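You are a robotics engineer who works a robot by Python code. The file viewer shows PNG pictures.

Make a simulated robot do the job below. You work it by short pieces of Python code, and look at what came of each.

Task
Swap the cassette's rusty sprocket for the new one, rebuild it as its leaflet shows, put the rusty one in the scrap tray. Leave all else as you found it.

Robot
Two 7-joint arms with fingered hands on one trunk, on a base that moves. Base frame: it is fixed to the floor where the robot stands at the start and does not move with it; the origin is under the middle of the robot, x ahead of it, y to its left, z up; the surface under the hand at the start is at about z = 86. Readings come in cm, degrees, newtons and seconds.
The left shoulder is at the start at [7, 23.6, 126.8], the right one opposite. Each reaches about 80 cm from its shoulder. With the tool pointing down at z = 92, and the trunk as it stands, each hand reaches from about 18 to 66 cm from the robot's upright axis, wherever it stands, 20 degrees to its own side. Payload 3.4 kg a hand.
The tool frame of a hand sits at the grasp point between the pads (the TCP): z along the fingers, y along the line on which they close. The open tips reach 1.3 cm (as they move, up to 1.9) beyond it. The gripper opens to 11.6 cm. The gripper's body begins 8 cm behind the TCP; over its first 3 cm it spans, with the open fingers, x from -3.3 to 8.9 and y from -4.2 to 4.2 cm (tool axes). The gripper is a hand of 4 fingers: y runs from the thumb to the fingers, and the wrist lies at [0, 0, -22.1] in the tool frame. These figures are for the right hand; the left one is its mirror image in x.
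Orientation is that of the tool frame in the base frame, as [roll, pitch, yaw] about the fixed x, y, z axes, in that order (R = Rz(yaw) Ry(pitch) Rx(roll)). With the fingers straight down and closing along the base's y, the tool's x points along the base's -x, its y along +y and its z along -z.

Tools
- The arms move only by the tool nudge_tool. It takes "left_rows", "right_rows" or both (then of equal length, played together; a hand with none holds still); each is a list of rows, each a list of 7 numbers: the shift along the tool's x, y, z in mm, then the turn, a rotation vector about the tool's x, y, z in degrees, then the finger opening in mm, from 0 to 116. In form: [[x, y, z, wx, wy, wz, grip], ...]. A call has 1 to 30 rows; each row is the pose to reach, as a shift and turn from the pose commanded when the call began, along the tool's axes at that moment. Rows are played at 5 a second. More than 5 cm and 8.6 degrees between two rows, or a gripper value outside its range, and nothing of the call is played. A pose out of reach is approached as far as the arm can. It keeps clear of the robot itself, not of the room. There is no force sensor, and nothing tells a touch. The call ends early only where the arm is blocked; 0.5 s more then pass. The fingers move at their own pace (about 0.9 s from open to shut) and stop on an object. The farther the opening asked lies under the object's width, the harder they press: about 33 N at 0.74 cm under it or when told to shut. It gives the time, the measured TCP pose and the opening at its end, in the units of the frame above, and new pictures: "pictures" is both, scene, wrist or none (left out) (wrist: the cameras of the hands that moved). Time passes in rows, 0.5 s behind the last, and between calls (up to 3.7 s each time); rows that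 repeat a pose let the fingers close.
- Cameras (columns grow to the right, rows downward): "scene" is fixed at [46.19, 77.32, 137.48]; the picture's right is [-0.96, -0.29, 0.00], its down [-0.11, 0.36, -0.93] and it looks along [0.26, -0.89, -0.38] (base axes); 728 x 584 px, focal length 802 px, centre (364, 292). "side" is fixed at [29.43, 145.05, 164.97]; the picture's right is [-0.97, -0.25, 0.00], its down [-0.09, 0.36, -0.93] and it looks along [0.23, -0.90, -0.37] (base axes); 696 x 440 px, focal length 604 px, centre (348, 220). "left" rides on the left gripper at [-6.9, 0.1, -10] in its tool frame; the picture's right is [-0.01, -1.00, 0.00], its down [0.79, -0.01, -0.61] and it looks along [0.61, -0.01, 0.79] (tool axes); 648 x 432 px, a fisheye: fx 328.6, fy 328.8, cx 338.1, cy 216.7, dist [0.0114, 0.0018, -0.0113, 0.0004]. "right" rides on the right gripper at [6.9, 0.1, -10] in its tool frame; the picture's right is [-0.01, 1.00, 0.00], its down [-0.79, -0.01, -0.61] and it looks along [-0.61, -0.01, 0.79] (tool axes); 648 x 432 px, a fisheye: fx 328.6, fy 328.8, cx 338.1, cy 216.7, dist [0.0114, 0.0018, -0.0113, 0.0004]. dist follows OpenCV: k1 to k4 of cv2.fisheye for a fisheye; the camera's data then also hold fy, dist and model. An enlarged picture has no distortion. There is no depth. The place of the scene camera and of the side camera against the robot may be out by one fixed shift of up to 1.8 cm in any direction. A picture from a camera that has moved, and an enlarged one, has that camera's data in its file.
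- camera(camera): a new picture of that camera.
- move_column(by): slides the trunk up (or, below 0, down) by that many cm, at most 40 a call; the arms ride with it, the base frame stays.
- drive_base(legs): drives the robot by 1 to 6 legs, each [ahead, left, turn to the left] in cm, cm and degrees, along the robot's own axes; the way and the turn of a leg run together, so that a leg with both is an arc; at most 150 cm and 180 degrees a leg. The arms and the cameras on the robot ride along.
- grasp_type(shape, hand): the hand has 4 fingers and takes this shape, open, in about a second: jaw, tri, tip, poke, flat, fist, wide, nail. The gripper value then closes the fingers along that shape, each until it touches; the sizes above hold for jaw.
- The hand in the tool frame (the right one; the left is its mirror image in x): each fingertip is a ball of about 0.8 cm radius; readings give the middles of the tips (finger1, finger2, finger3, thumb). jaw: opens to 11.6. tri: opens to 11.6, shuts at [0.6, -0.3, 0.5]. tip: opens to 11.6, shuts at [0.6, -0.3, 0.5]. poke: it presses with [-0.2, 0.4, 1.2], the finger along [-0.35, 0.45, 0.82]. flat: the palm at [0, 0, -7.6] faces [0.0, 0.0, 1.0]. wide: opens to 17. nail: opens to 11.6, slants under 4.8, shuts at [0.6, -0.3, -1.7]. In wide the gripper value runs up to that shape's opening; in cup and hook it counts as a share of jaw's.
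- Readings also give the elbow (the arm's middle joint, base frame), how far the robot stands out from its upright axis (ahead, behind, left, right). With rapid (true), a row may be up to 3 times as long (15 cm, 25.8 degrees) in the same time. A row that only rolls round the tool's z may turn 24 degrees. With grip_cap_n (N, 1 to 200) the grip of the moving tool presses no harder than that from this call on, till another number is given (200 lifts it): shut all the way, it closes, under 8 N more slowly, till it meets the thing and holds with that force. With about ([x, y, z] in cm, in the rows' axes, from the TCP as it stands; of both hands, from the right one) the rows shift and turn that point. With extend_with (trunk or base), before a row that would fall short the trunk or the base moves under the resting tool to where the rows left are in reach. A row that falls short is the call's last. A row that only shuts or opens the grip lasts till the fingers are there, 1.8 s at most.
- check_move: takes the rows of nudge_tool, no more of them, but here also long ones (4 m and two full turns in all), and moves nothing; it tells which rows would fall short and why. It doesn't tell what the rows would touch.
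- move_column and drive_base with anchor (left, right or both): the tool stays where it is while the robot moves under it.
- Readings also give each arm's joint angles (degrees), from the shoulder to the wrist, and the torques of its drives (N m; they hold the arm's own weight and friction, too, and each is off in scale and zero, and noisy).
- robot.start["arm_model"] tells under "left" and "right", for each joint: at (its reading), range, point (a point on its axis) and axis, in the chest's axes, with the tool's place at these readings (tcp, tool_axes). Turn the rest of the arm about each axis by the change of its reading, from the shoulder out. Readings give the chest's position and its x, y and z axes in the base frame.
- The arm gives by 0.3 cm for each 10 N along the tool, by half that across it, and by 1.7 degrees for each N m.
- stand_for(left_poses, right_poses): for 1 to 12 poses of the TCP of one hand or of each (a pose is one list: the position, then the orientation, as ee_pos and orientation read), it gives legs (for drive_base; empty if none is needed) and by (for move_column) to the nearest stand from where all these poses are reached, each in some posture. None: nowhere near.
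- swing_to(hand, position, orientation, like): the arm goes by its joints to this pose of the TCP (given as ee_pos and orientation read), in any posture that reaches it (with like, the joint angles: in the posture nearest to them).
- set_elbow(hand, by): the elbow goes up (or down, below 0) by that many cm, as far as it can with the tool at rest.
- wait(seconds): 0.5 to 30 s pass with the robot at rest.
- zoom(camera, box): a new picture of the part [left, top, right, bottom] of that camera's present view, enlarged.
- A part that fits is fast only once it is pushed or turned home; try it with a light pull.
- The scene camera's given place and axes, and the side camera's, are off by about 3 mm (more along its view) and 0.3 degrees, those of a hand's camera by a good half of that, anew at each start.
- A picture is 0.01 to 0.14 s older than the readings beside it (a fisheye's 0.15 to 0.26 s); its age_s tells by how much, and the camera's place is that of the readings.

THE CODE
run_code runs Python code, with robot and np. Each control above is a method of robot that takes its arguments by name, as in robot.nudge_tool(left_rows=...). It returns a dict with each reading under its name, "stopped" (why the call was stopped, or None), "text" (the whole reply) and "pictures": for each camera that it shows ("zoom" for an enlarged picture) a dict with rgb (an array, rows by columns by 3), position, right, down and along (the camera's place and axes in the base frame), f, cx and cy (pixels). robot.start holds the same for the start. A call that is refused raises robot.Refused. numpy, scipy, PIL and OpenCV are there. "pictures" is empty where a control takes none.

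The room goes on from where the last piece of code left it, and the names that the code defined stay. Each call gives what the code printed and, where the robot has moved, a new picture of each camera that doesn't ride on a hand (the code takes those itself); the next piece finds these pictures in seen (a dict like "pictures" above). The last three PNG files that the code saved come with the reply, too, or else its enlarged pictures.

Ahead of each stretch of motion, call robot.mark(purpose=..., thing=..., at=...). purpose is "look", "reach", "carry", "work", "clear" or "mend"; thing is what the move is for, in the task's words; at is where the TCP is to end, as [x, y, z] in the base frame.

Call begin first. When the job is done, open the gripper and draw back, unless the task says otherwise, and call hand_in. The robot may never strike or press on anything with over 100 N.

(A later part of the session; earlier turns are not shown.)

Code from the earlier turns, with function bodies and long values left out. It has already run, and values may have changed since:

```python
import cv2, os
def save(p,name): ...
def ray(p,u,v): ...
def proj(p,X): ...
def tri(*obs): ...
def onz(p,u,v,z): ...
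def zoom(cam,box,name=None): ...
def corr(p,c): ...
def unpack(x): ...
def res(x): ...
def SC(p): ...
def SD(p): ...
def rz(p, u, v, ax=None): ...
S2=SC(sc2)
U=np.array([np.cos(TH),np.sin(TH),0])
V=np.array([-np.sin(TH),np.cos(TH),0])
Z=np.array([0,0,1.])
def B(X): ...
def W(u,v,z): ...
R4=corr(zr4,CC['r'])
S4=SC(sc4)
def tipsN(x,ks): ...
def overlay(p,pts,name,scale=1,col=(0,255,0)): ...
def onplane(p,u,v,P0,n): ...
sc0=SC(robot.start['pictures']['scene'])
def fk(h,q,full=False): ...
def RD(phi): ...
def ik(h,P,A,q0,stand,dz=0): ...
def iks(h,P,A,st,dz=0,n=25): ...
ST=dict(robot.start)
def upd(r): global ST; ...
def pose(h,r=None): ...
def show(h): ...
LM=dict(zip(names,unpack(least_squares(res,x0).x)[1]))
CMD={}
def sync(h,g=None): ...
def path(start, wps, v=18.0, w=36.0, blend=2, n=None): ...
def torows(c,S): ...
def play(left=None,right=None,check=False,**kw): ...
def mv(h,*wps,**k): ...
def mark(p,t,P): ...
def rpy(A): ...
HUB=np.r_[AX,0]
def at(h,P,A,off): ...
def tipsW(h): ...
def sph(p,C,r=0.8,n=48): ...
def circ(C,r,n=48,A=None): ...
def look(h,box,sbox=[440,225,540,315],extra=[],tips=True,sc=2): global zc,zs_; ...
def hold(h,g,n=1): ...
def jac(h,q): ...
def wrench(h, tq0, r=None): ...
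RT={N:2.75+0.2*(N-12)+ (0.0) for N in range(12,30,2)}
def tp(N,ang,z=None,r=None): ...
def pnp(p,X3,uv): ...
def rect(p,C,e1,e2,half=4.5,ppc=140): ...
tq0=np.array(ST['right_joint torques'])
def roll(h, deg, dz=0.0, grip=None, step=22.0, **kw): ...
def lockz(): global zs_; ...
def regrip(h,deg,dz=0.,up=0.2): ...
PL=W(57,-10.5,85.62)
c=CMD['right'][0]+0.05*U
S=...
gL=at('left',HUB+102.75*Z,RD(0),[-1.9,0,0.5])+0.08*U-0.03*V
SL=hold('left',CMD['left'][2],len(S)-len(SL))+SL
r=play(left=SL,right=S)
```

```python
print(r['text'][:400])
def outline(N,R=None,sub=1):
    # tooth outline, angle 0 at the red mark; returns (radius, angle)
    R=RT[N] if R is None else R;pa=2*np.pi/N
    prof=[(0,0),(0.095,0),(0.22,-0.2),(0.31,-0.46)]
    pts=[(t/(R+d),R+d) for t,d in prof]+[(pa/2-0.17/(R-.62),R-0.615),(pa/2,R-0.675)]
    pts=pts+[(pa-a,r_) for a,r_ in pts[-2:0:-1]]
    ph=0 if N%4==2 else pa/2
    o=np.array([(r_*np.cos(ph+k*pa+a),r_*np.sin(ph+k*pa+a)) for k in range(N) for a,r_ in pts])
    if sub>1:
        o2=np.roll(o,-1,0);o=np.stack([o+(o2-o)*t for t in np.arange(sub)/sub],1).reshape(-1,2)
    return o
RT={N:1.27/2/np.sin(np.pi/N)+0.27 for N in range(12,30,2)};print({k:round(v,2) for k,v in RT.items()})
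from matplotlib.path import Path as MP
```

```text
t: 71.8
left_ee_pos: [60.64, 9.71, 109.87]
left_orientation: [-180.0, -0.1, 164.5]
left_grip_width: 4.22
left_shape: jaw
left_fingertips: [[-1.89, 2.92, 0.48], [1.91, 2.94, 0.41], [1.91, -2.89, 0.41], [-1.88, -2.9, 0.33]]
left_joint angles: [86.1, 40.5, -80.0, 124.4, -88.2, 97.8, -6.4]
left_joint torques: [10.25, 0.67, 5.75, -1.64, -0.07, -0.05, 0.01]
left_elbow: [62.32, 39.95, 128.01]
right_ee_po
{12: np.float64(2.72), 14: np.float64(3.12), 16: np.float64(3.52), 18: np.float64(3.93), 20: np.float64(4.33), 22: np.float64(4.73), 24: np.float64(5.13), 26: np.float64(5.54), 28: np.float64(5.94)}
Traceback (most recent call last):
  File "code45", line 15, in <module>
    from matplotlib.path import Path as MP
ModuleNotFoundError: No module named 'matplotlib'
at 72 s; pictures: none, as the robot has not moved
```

```python
print([l for l in r['text'].split('\n') if not l.startswith(('left_','right_'))])
from scipy.spatial import cKDTree
OUT={N:outline(N,sub=6) for N in range(12,30,2)};KD={N:cKDTree(OUT[N]) for N in OUT}
def study(N,phi,h,rb=0.8):
    # four balls closing along y; h = ball centre over the top face; returns y, normal tilt, gap to the sprocket below
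    res=[];c,s_=np.cos(np.radians(phi)),np.sin(np.radians(phi))
    for x in(1.9,-1.9):
        ys=np.arange(5.2,2,-0.01);pts=np.c_[x*c-ys*s_,x*s_+ys*c]
        d=KD[N].query(pts)[0];i=np.argmax(np.hypot(d,max(h,0))<=rb);p=pts[i]
        d2=KD[N+2].query(p)[0];inside=cv2.pointPolygonTest(OUT[N+2].astype(np.float32),(float(p[0]),float(p[1])),False)>0
        j=KD[N].query(p)[1];nrm=(p-OUT[N][j])/max(d[i],1e-6)
        res.append((ys[i],np.hypot(0 if inside else d2,h+0.42)-rb,nrm@[c,s_]*np.sign(x)))
    return np.array(res)
for N in(16,18):
  print(N)
  for phi in range(0,91,5):
    hm=next(h for h in np.arange(-0.1,0.6,0.01) if study(N,phi,h)[:,1].min()>=0)
    print(phi,round(hm,2),study(N,phi,0.35).round(2).tolist())
```

```text
['t: 71.8', 'right hand out of reach, approached as far as the arm can: row 7 (row 7: joint 7 at its end (1 is at the shoulder); short by 0.8 cm and 0.0 degrees)', "left joints allow a turn about the tool's z of: [160.0, -180.0]", "right joints allow a turn about the tool's z of: [340.0, 0.0]", 'trunk travel left (down, up): [-79.7, 14.3]', 'robot x, y, heading: [23.65, 9.96, -15.4]', 'stands out: [45.6, 26.3, 45.6, 52.4]', 'chest position: [23.69, 9.95, 128.78]', 'chest axes: [[0.964, -0.2659, -0.0025], [0.2659, 0.964, 0.0003], [0.0023, -0.001, 1.0]]']
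16
0 0.34 [[3.7, 0.01, 0.03], [3.7, 0.01, 0.03]]
5 0.32 [[3.48, 0.03, -0.33], [3.79, 0.03, 0.4]]
10 0.22 [[3.73, 0.1, 0.74], [3.78, 0.11, 0.55]]
15 0.31 [[3.79, 0.03, 0.46], [3.54, 0.05, 0.95]]
20 0.37 [[3.76, 0.03, 0.21], [3.6, -0.01, -0.15]]
25 0.33 [[3.6, 0.07, -0.15], [3.76, 0.02, 0.21]]
30 0.24 [[3.54, 0.08, 0.95], [3.79, 0.11, 0.46]]
35 0.31 [[3.78, 0.03, 0.55], [3.73, 0.14, 0.74]]
40 0.38 [[3.79, 0.04, 0.4], [3.48, -0.03, -0.33]]
45 0.35 [[3.7, 0.12, 0.03], [3.7, 0.01, 0.03]]
50 0.26 [[3.48, 0.08, -0.33], [3.79, 0.11, 0.4]]
55 0.34 [[3.73, 0.01, 0.74], [3.78, 0.16, 0.55]]
60 0.38 [[3.79, 0.04, 0.46], [3.54, -0.02, 0.95]]
65 0.37 [[3.76, 0.15, 0.21], [3.6, -0.01, -0.15]]
70 0.24 [[3.6, 0.09, -0.15], [3.76, 0.11, 0.21]]
75 0.37 [[3.54, -0.01, 0.95], [3.79, 0.17, 0.46]]
80 0.33 [[3.78, 0.04, 0.55], [3.73, 0.02, 0.74]]
85 0.37 [[3.79, 0.17, 0.4], [3.48, -0.02, -0.33]]
90 0.23 [[3.7, 0.1, 0.03], [3.7, 0.1, 0.03]]
18
0 0.34 [[4.16, 0.01, 0.03], [4.16, 0.01, 0.03]]
5 0.31 [[3.93, 0.04, -0.38], [4.23, 0.03, 0.42]]
10 0.25 [[4.2, 0.08, 0.65], [4.2, 0.15, 0.65]]
15 0.36 [[4.23, 0.03, 0.42], [3.93, -0.0, -0.38]]
20 0.34 [[4.16, 0.05, 0.03], [4.16, 0.01, 0.03]]
25 0.27 [[3.93, 0.09, -0.38], [4.23, 0.06, 0.42]]
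30 0.31 [[4.2, 0.04, 0.65], [4.2, 0.2, 0.65]]
35 0.38 [[4.23, 0.03, 0.42], [3.93, -0.03, -0.38]]
40 0.34 [[4.16, 0.1, 0.03], [4.16, 0.01, 0.03]]
45 0.26 [[3.93, 0.08, -0.38], [4.23, 0.11, 0.42]]
50 0.33 [[4.2, 0.02, 0.65], [4.2, 0.12, 0.65]]
55 0.38 [[4.23, 0.05, 0.42], [3.93, -0.03, -0.38]]
60 0.32 [[4.16, 0.17, 0.03], [4.16, 0.03, 0.03]]
65 0.32 [[3.93, 0.03, -0.38], [4.23, 0.19, 0.42]]
70 0.33 [[4.2, 0.02, 0.65], [4.2, 0.06, 0.65]]
75 0.38 [[4.23, 0.1, 0.42], [3.93, -0.03, -0.38]]
80 0.26 [[4.16, 0.14, 0.03], [4.16, 0.07, 0.03]]
85 0.36 [[3.93, -0.01, -0.38], [4.23, 0.17, 0.42]]
90 0.32 [[4.2, 0.03, 0.65], [4.2, 0.03, 0.65]]
at 72 s; pictures: none, as the robot has not moved
```

```python
RT={N:1.27/2/np.sin(np.pi/N)+0.27 for N in range(12,30,2)}
CMD['left']=list(SL[6]);print(B(CMD['left'][0]-pose('left')[0]),B(S[6][0]-pose('right')[0]))
CMD['right']=[pose('right')[0],RD(-30.1),0]
_play=play
def play(left=None,right=None,check=False,**kw):
    if check: return _play(left,right,check=True)
    r=_play(left,right,**kw)
    for l in r['text'].split('\n'):
        if 'reach' in l or 'block' in l or 'short' in l: print('!!',l)
    return r
PL=W(57,-11.5,85.62);A_park=RD(-52)
S=mv('right',(PL+15*Z+1*V,RD(-50),None),(PL+11*Z,A_park,None),(PL+1.2*Z,None,None),(PL,None,None,3))
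SL=mv('left',(gL+5*Z+3*V,None,None),(gL+2.2*Z,None,36,8),blend=3)
SL=hold('left',CMD['left'][2],len(S)-len(SL))+SL
print(len(S),len(SL));t=play(left=SL,right=S,check=True);print(t)
if 'every row' in t:
    r=play(left=SL,right=S)
    a=zoom('right',[200,90,480,330],'z3.png')
    look('left',[250,70,430,260],sbox=[440,225,540,315],extra=[circ(HUB+103.5*Z,1.03)],tips=False)
```

```text
[ 0.181  0.015 -0.149] [ 0.071 -0.702 -0.094]
10 10
every row is in reach
left fingertips at the last pose, as now bent (base frame): [[57.7, -8.0, 105.0], [54.1, -7.0, 105.1], [52.5, -12.6, 105.0], [56.2, -13.6, 105.1]]
right fingertips at the last pose, as now bent (base frame): [[52.6, -24.0, 87.5], [54.1, -27.5, 87.4], [51.1, -28.7, 87.4], [49.7, -25.2, 87.5]]
left t 75.1 bench [ 55.941   4.875 105.43 ] rot vs down [-0.    0.1   0.05] grip 3.5 jaw q [84.3, -2.7, -87.9, 89.6, -95.7, 92.2, 2.0] elbow [ 54.  35. 127.]
   tips [[-1.97, 2.58, 0.49], [1.87, 2.57, 0.45], [1.91, -2.62, 0.47], [-1.92, -2.56, 0.55]] tq [10.88, 0.37, 5.92, -0.91, -0.14, -0.13, -0.02]
   err(bench) [-0.051  0.039 -0.02 ] [0.03 0.1  0.05]
right t 75.1 bench [ 57.005 -11.52   85.68 ] rot vs down [ -0.05  -0.09 -52.15] grip 1.77 nail q [70.3, 64.9, -108.2, 112.4, -114.3, 60.9, -162.3] elbow [ 40. -31. 124.]
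   tips [[2.0, 1.5, -1.93], [-1.98, 1.5, -1.82], [-1.88, -1.53, -1.81], [1.88, -1.59, -1.8]] tq [7.27, 1.09, 4.33, 1.43, 0.19, -0.43, 0.07]
   err(bench) [ 0.005 -0.02   0.06 ] [-0.09 -0.04 -0.15]
at 75 s; pictures: scene, side, z3.png, z1.png, z2.png
```

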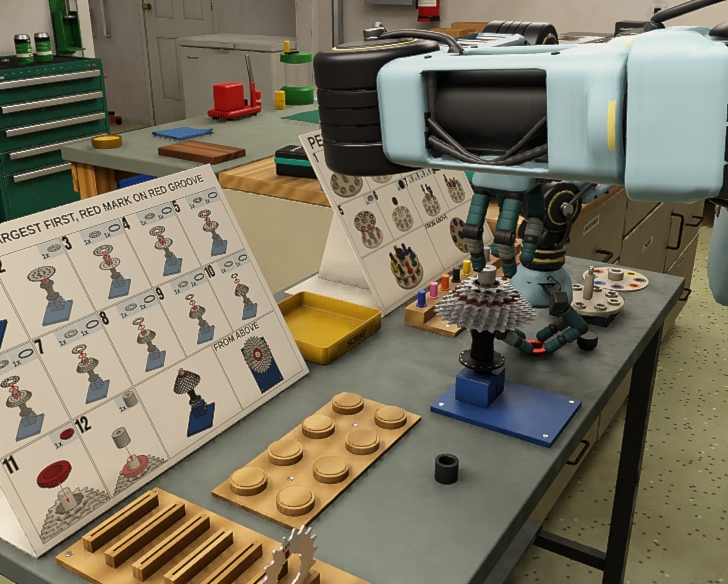

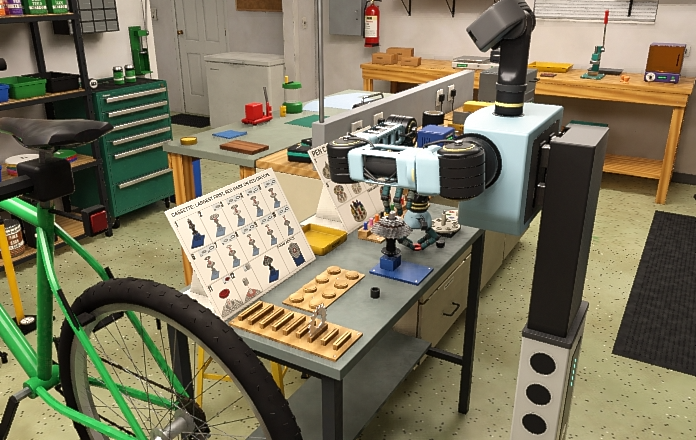

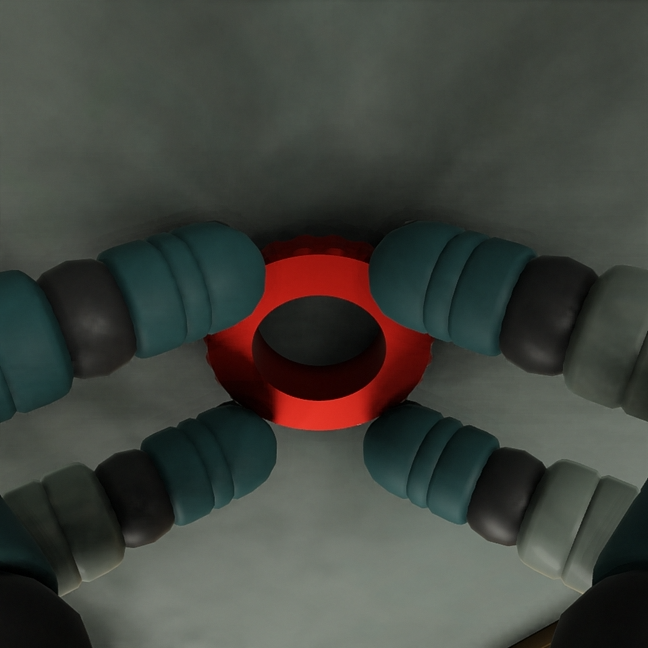

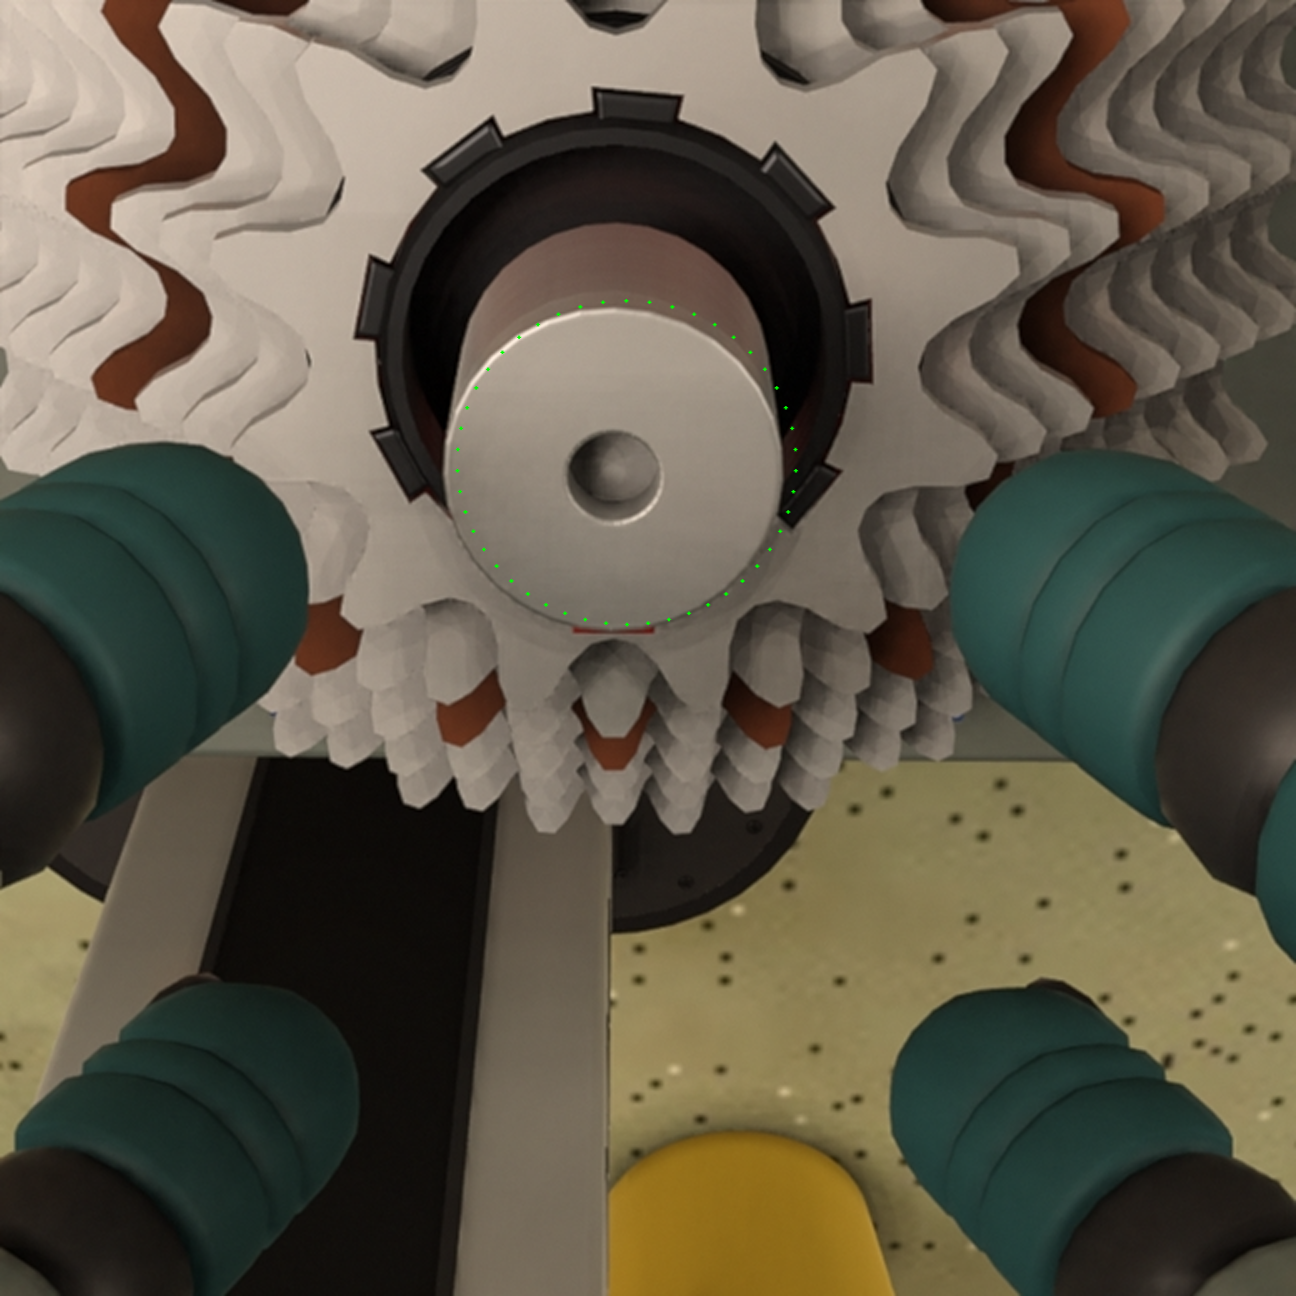

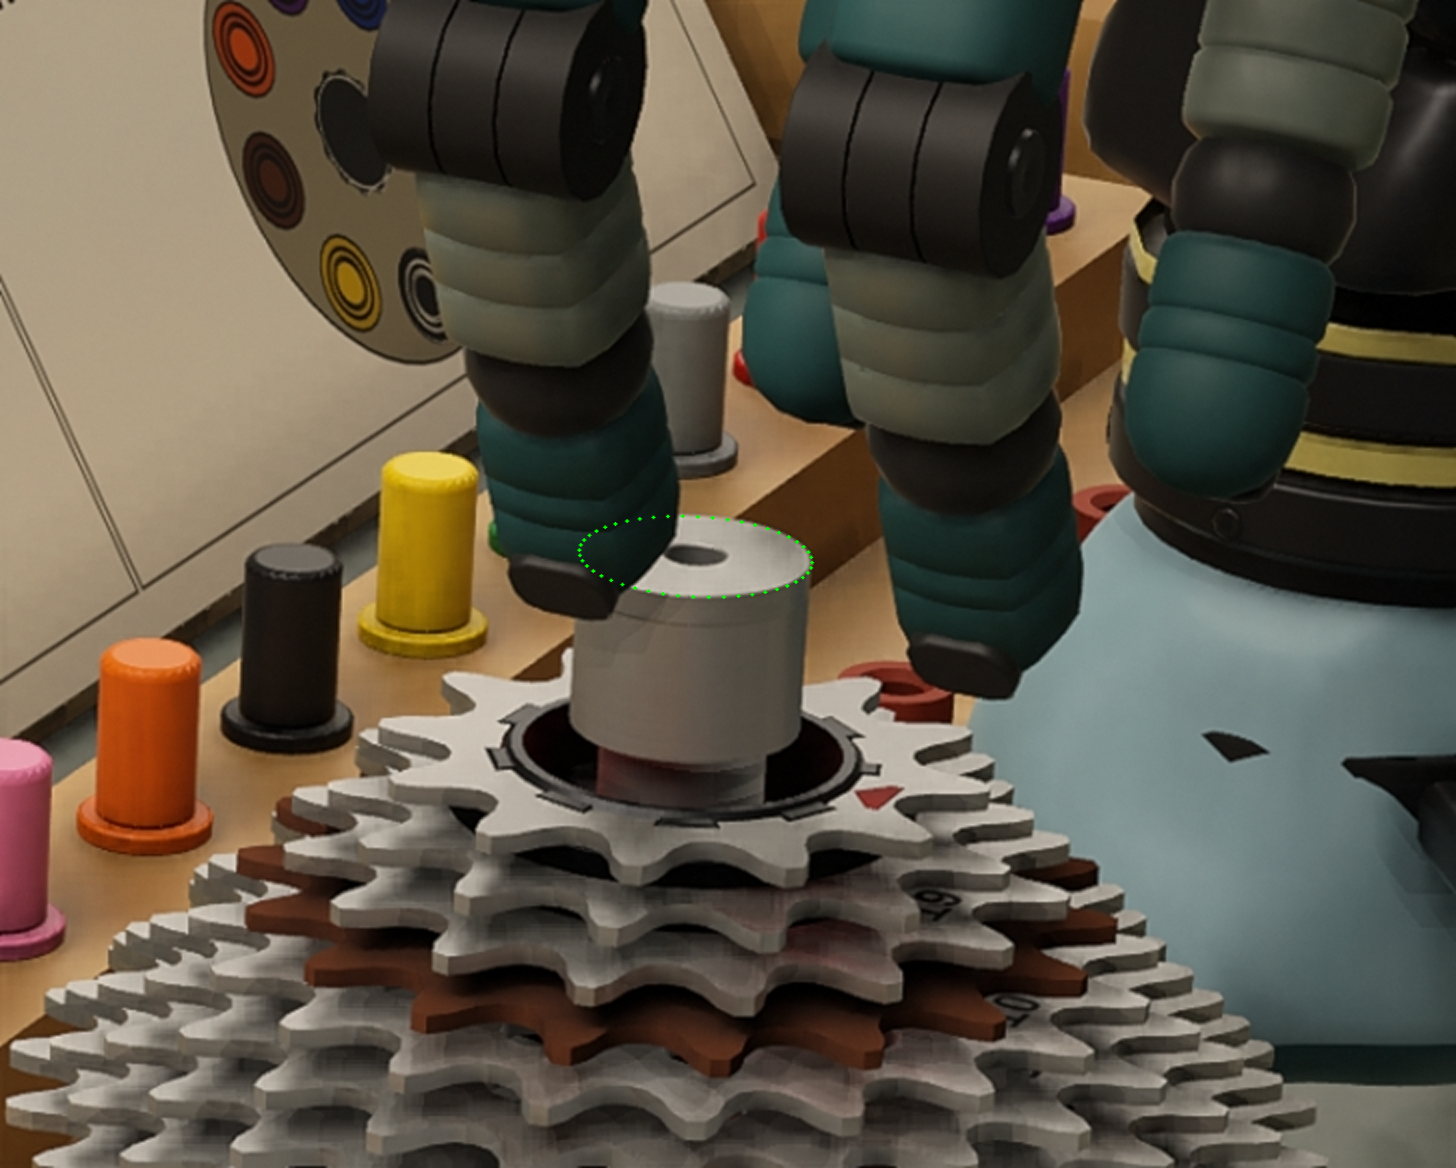

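```python
a=zoom('scene',[495,305,595,375],'z3.png')
mark('clear','lockring',PL+2*Z)
SR=hold('right',24,1)+hold('right',34,1)+hold('right',42,1);SR+=path(SR[-1],[(PL+2.5*Z,None,None)],n=3)
gL=gL+0.06*V
mark('work','end cap',gL+0.5*Z)
SL=mv('left',(gL,None,32),n=5)
r=play(left=SL,right=SR)
tqL=np.array(ST['left_joint torques'])
SL=[[gL,RD(0),28],[gL,RD(0),24],[gL-0.05*Z,RD(0),20],[gL-0.15*Z,RD(0),0],[gL-0.25*Z,RD(0),0],[gL-0.25*Z,RD(0),0]]
SL+=path(SL[-1],[(gL+0.45*Z,None,None)],v=1.0)
r=play(left=SL,grip_cap_n=30);print(wrench('left',tqL))
look('left',[260,90,430,280],tips=False)
```

```text
left t 76.8 bench [ 55.889   4.912 103.35 ] rot vs down [-0.    0.1   0.05] grip 3.23 jaw q [82.6, -2.5, -90.0, 89.5, -97.5, 90.1, 1.9] elbow [ 54.  36. 126.]
   tips [[-1.92, 2.55, 0.52], [1.9, 2.4, 0.48], [1.86, -2.42, 0.5], [-1.96, -2.56, 0.48]] tq [10.93, -0.73, 6.19, -0.48, -0.11, -0.21, -0.04]
   err(bench) [-0.103  0.016  0.1  ] [0.03 0.1  0.05]
right t 76.8 bench [ 57.115 -11.468  88.12 ] rot vs down [ -0.05  -0.09 -52.05] grip 4.13 nail q [72.4, 67.3, -106.8, 115.8, -112.5, 64.1, -163.0] elbow [ 39. -32. 124.]
   tips [[1.88, 2.61, -1.57], [-1.85, 2.51, -1.65], [-1.85, -2.69, -1.48], [1.99, -2.7, -1.51]] tq [8.03, 2.18, 5.08, 1.41, 0.02, 0.07, 0.08]
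   err(bench) [ 0.115  0.032 -0.   ] [-0.09 -0.04 -0.05]
left t 79.5 bench [ 55.525   4.915 103.37 ] rot vs down [ 0.1   0.4  -0.05] grip 1.83 jaw q [82.5, -2.4, -89.9, 89.7, -97.0, 90.3, 1.9] elbow [ 54.  36. 126.]
   tips [[-1.92, 1.33, 0.38], [1.89, 0.49, -0.03], [1.97, -0.53, -0.09], [-1.82, -1.48, 0.2]] tq [16.45, 3.29, 9.78, -3.21, -2.57, 0.05, -0.09]
   err(bench) [-0.467  0.019 -0.33 ] [ 0.2   0.36 -0.05]
[11.13  1.36  9.96 -0.11 -0.   -0.05]
at 80 s; pictures: scene, side, z3.png, z1.png, z2.png
```

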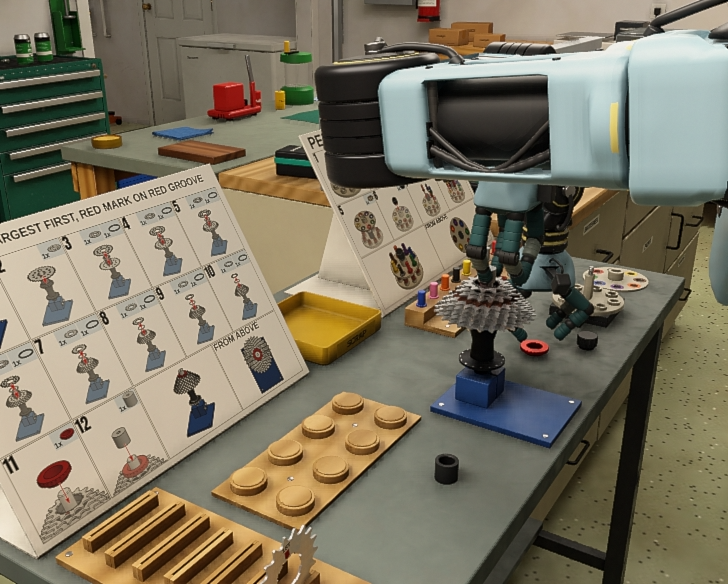

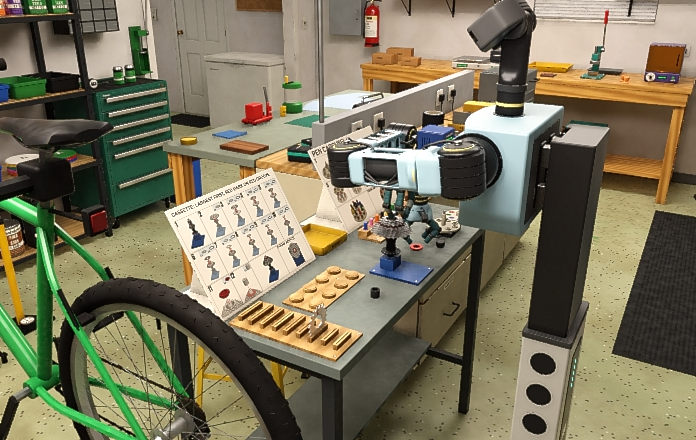

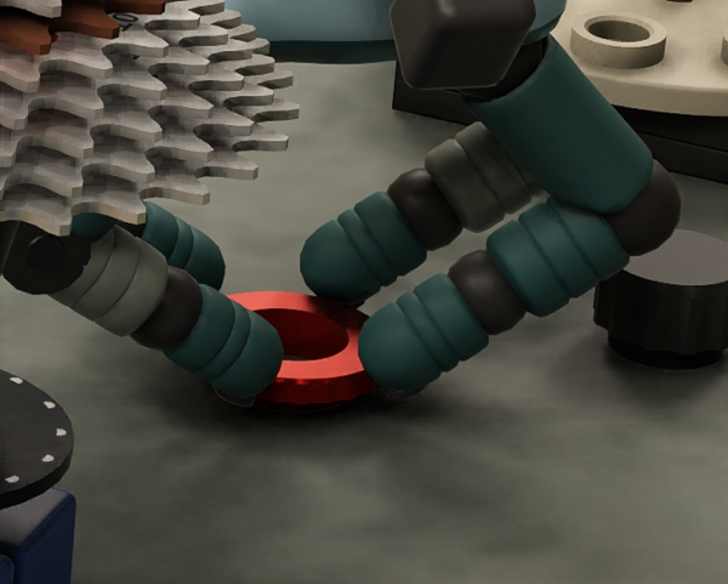

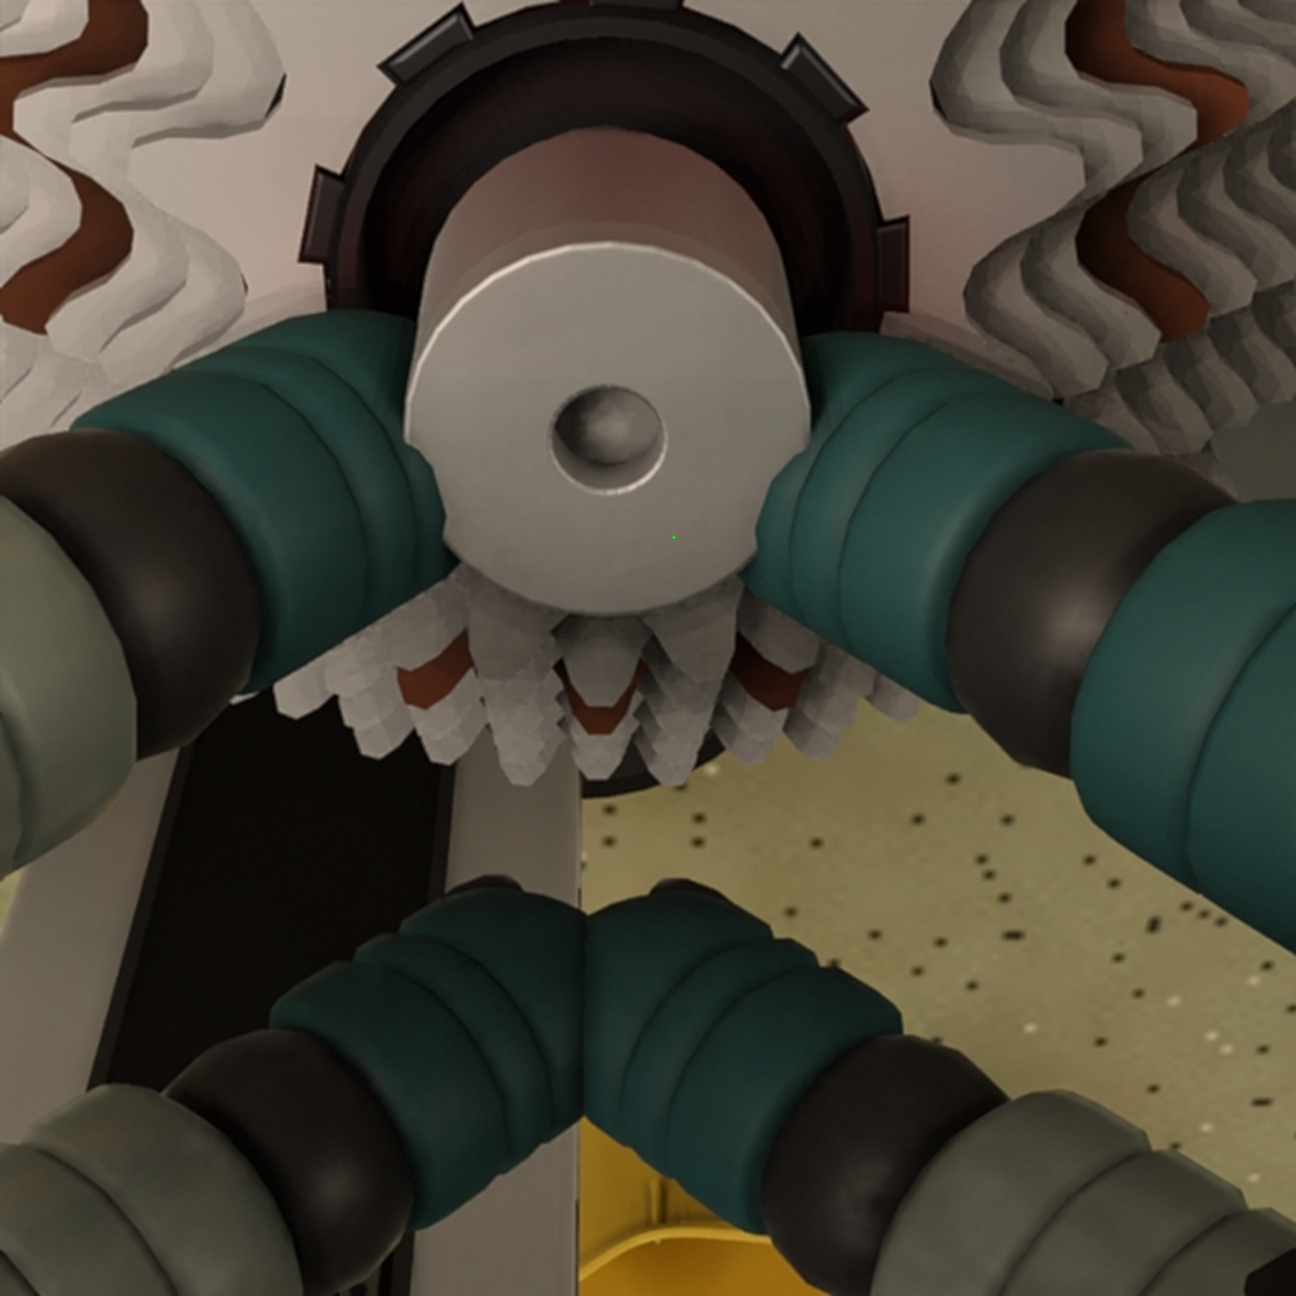

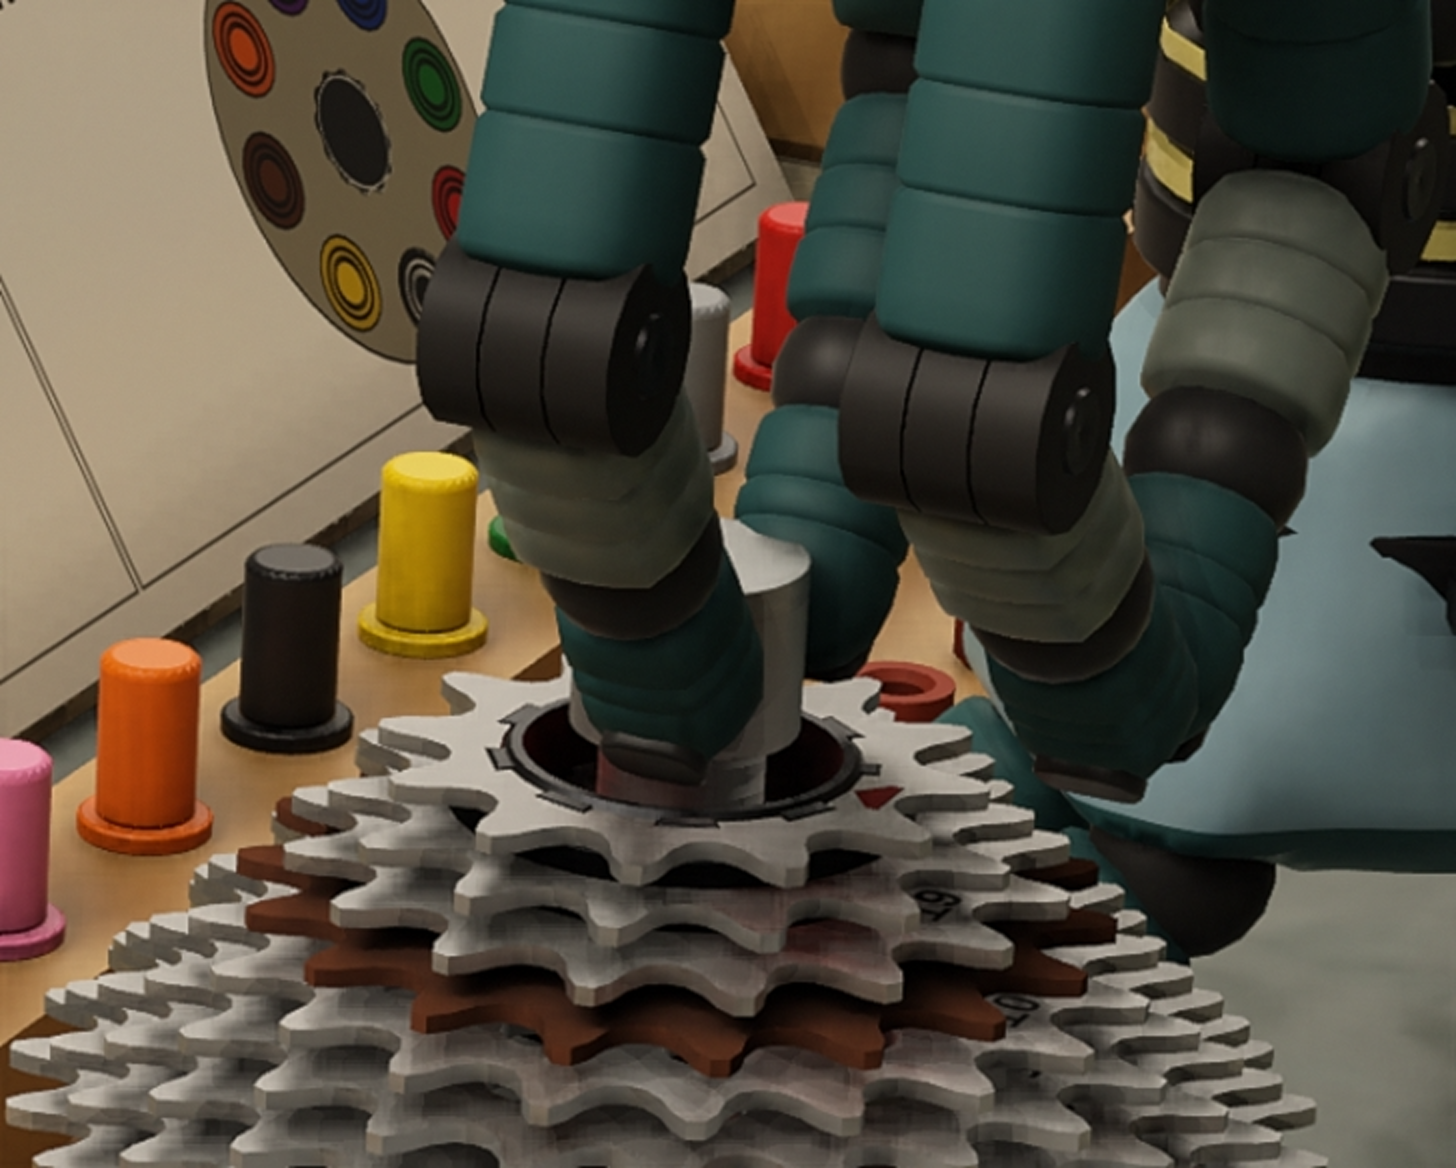

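```python
r=play(left=mv('left',(CMD['left'][0]+0.45*Z+0.1*U,None,None),n=4));print(wrench('left',tqL))
look('left',[260,90,430,280],tips=False)
```

```text
left t 80.9 bench [ 55.392   4.982 103.96 ] rot vs down [ 0.2   0.5  -0.15] grip 1.76 jaw q [83.0, -2.6, -89.4, 89.4, -96.4, 90.9, 1.7] elbow [ 54.  35. 126.]
   tips [[-1.9, 1.26, 0.34], [1.89, 0.49, -0.03], [1.97, -0.53, -0.09], [-1.84, -1.29, 0.27]] tq [16.09, 3.57, 8.74, -4.44, -3.53, -0.39, 0.0]
   err(bench) [-0.7    0.086 -0.19 ] [ 0.33  0.43 -0.15]
[14.61 -1.53  5.25  0.02 -0.14  0.03]
at 81 s; pictures: scene, side, z1.png, z2.png
```

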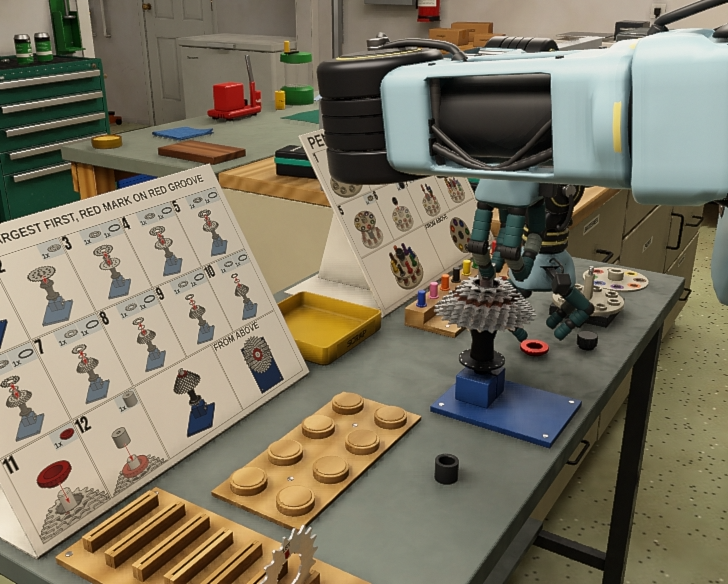

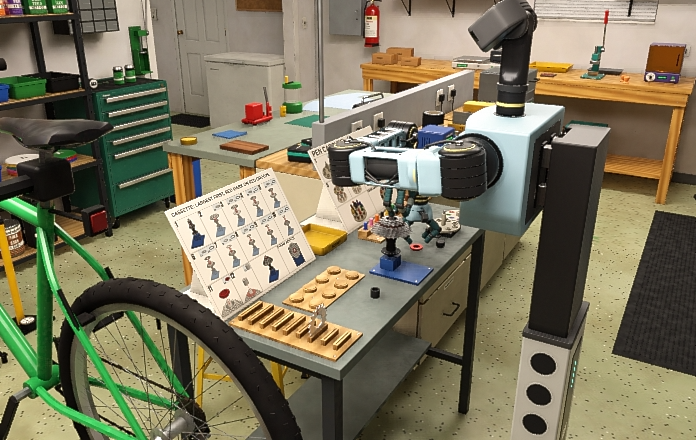

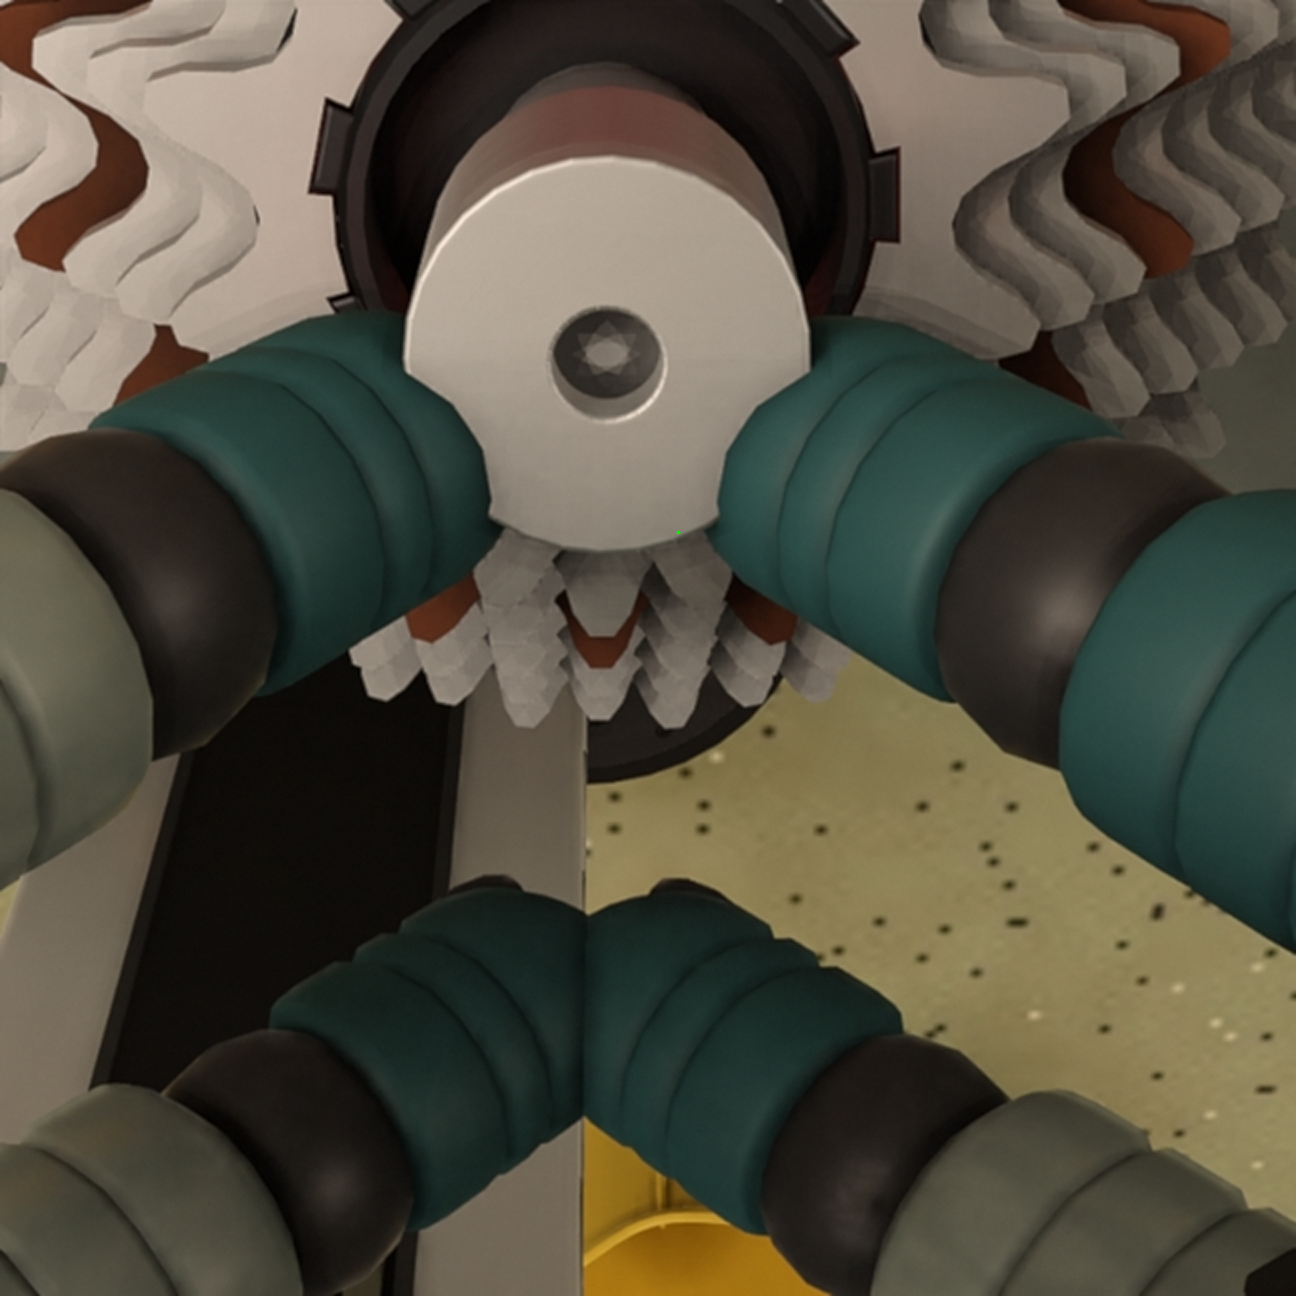

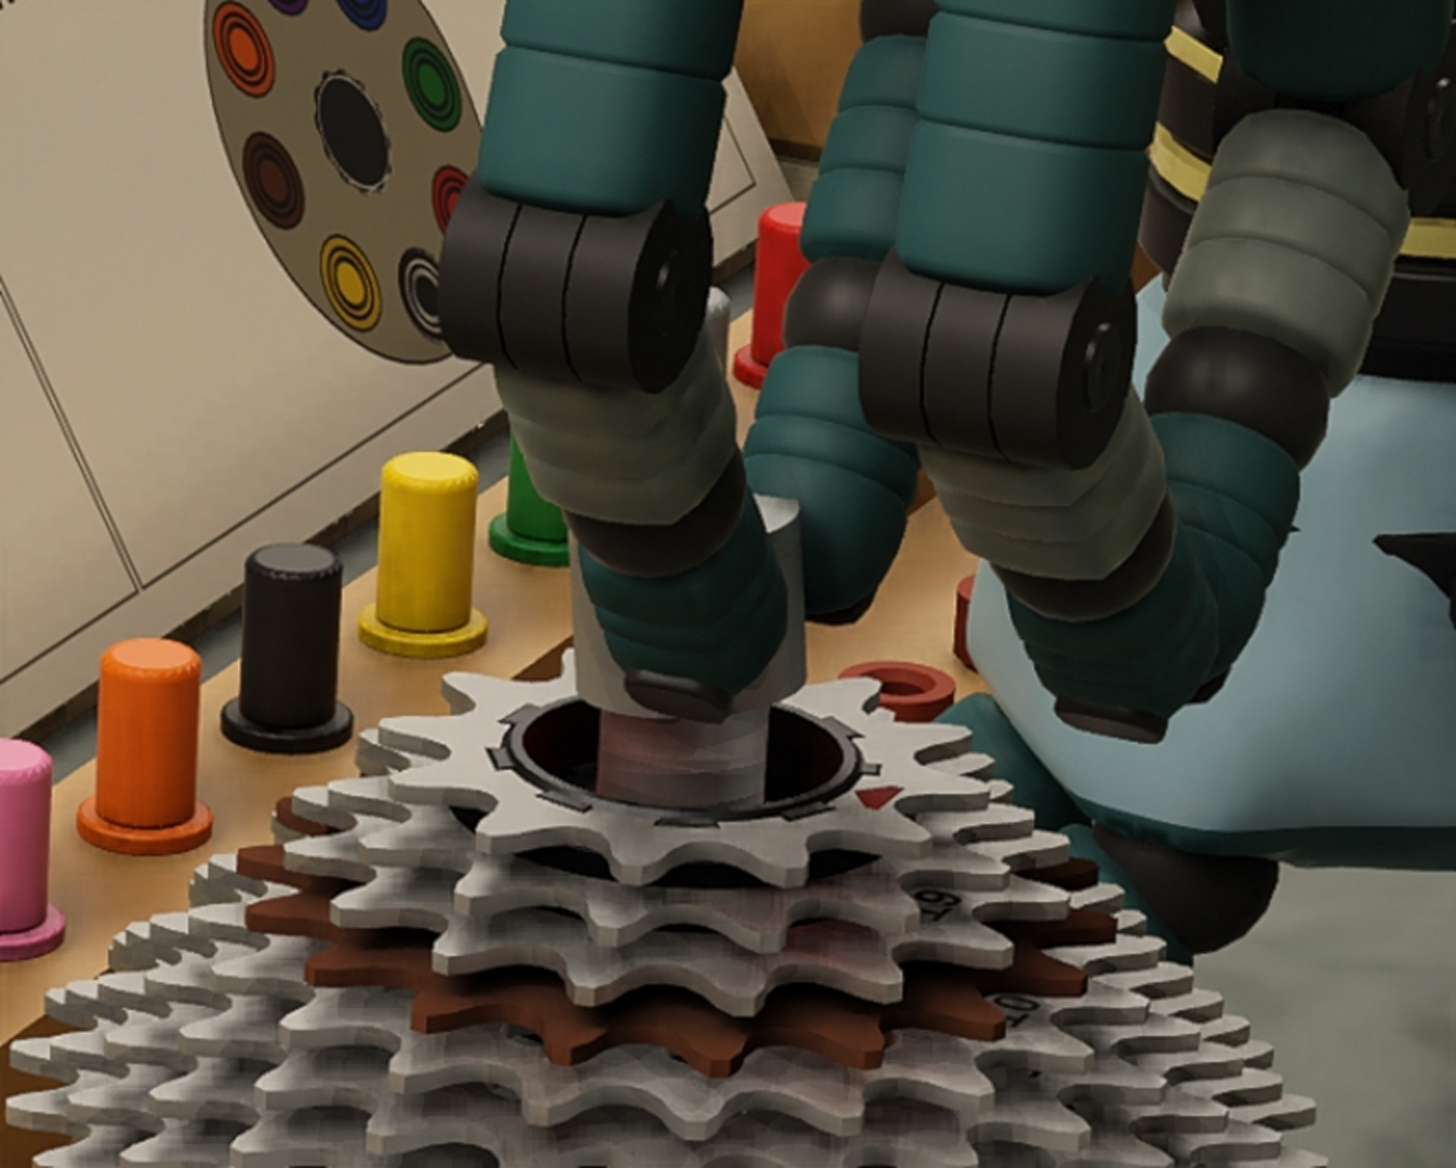

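```python
mark('mend','end cap',gL)
p0=CMD['left'][0]
SL=[[p0-0.4*U-0.15*Z,RD(0),18],[p0-0.4*U-0.2*Z,RD(0),24],[p0-0.3*U-0.3*Z,RD(0),28],[gL+0.2*Z+0.05*U,RD(0),28],[gL+0.05*U,RD(0),28]]
r=play(left=SL)
look('left',[260,90,430,280],tips=True)
```

```text
left t 82.8 bench [ 55.92    4.838 103.45 ] rot vs down [0.   0.   0.05] grip 2.91 jaw q [82.7, -2.5, -90.0, 89.5, -97.4, 90.1, 1.9] elbow [ 54.  36. 126.]
   tips [[-1.81, 2.18, 0.45], [1.84, 2.11, 0.42], [1.91, -2.09, 0.36], [-1.81, -2.29, 0.41]] tq [10.77, 0.0, 6.3, -0.33, -0.18, -0.1, -0.03]
   err(bench) [-0.122 -0.058  0.2  ] [ 0.   -0.    0.05]
at 83 s; pictures: scene, side, z1.png, z2.png
```

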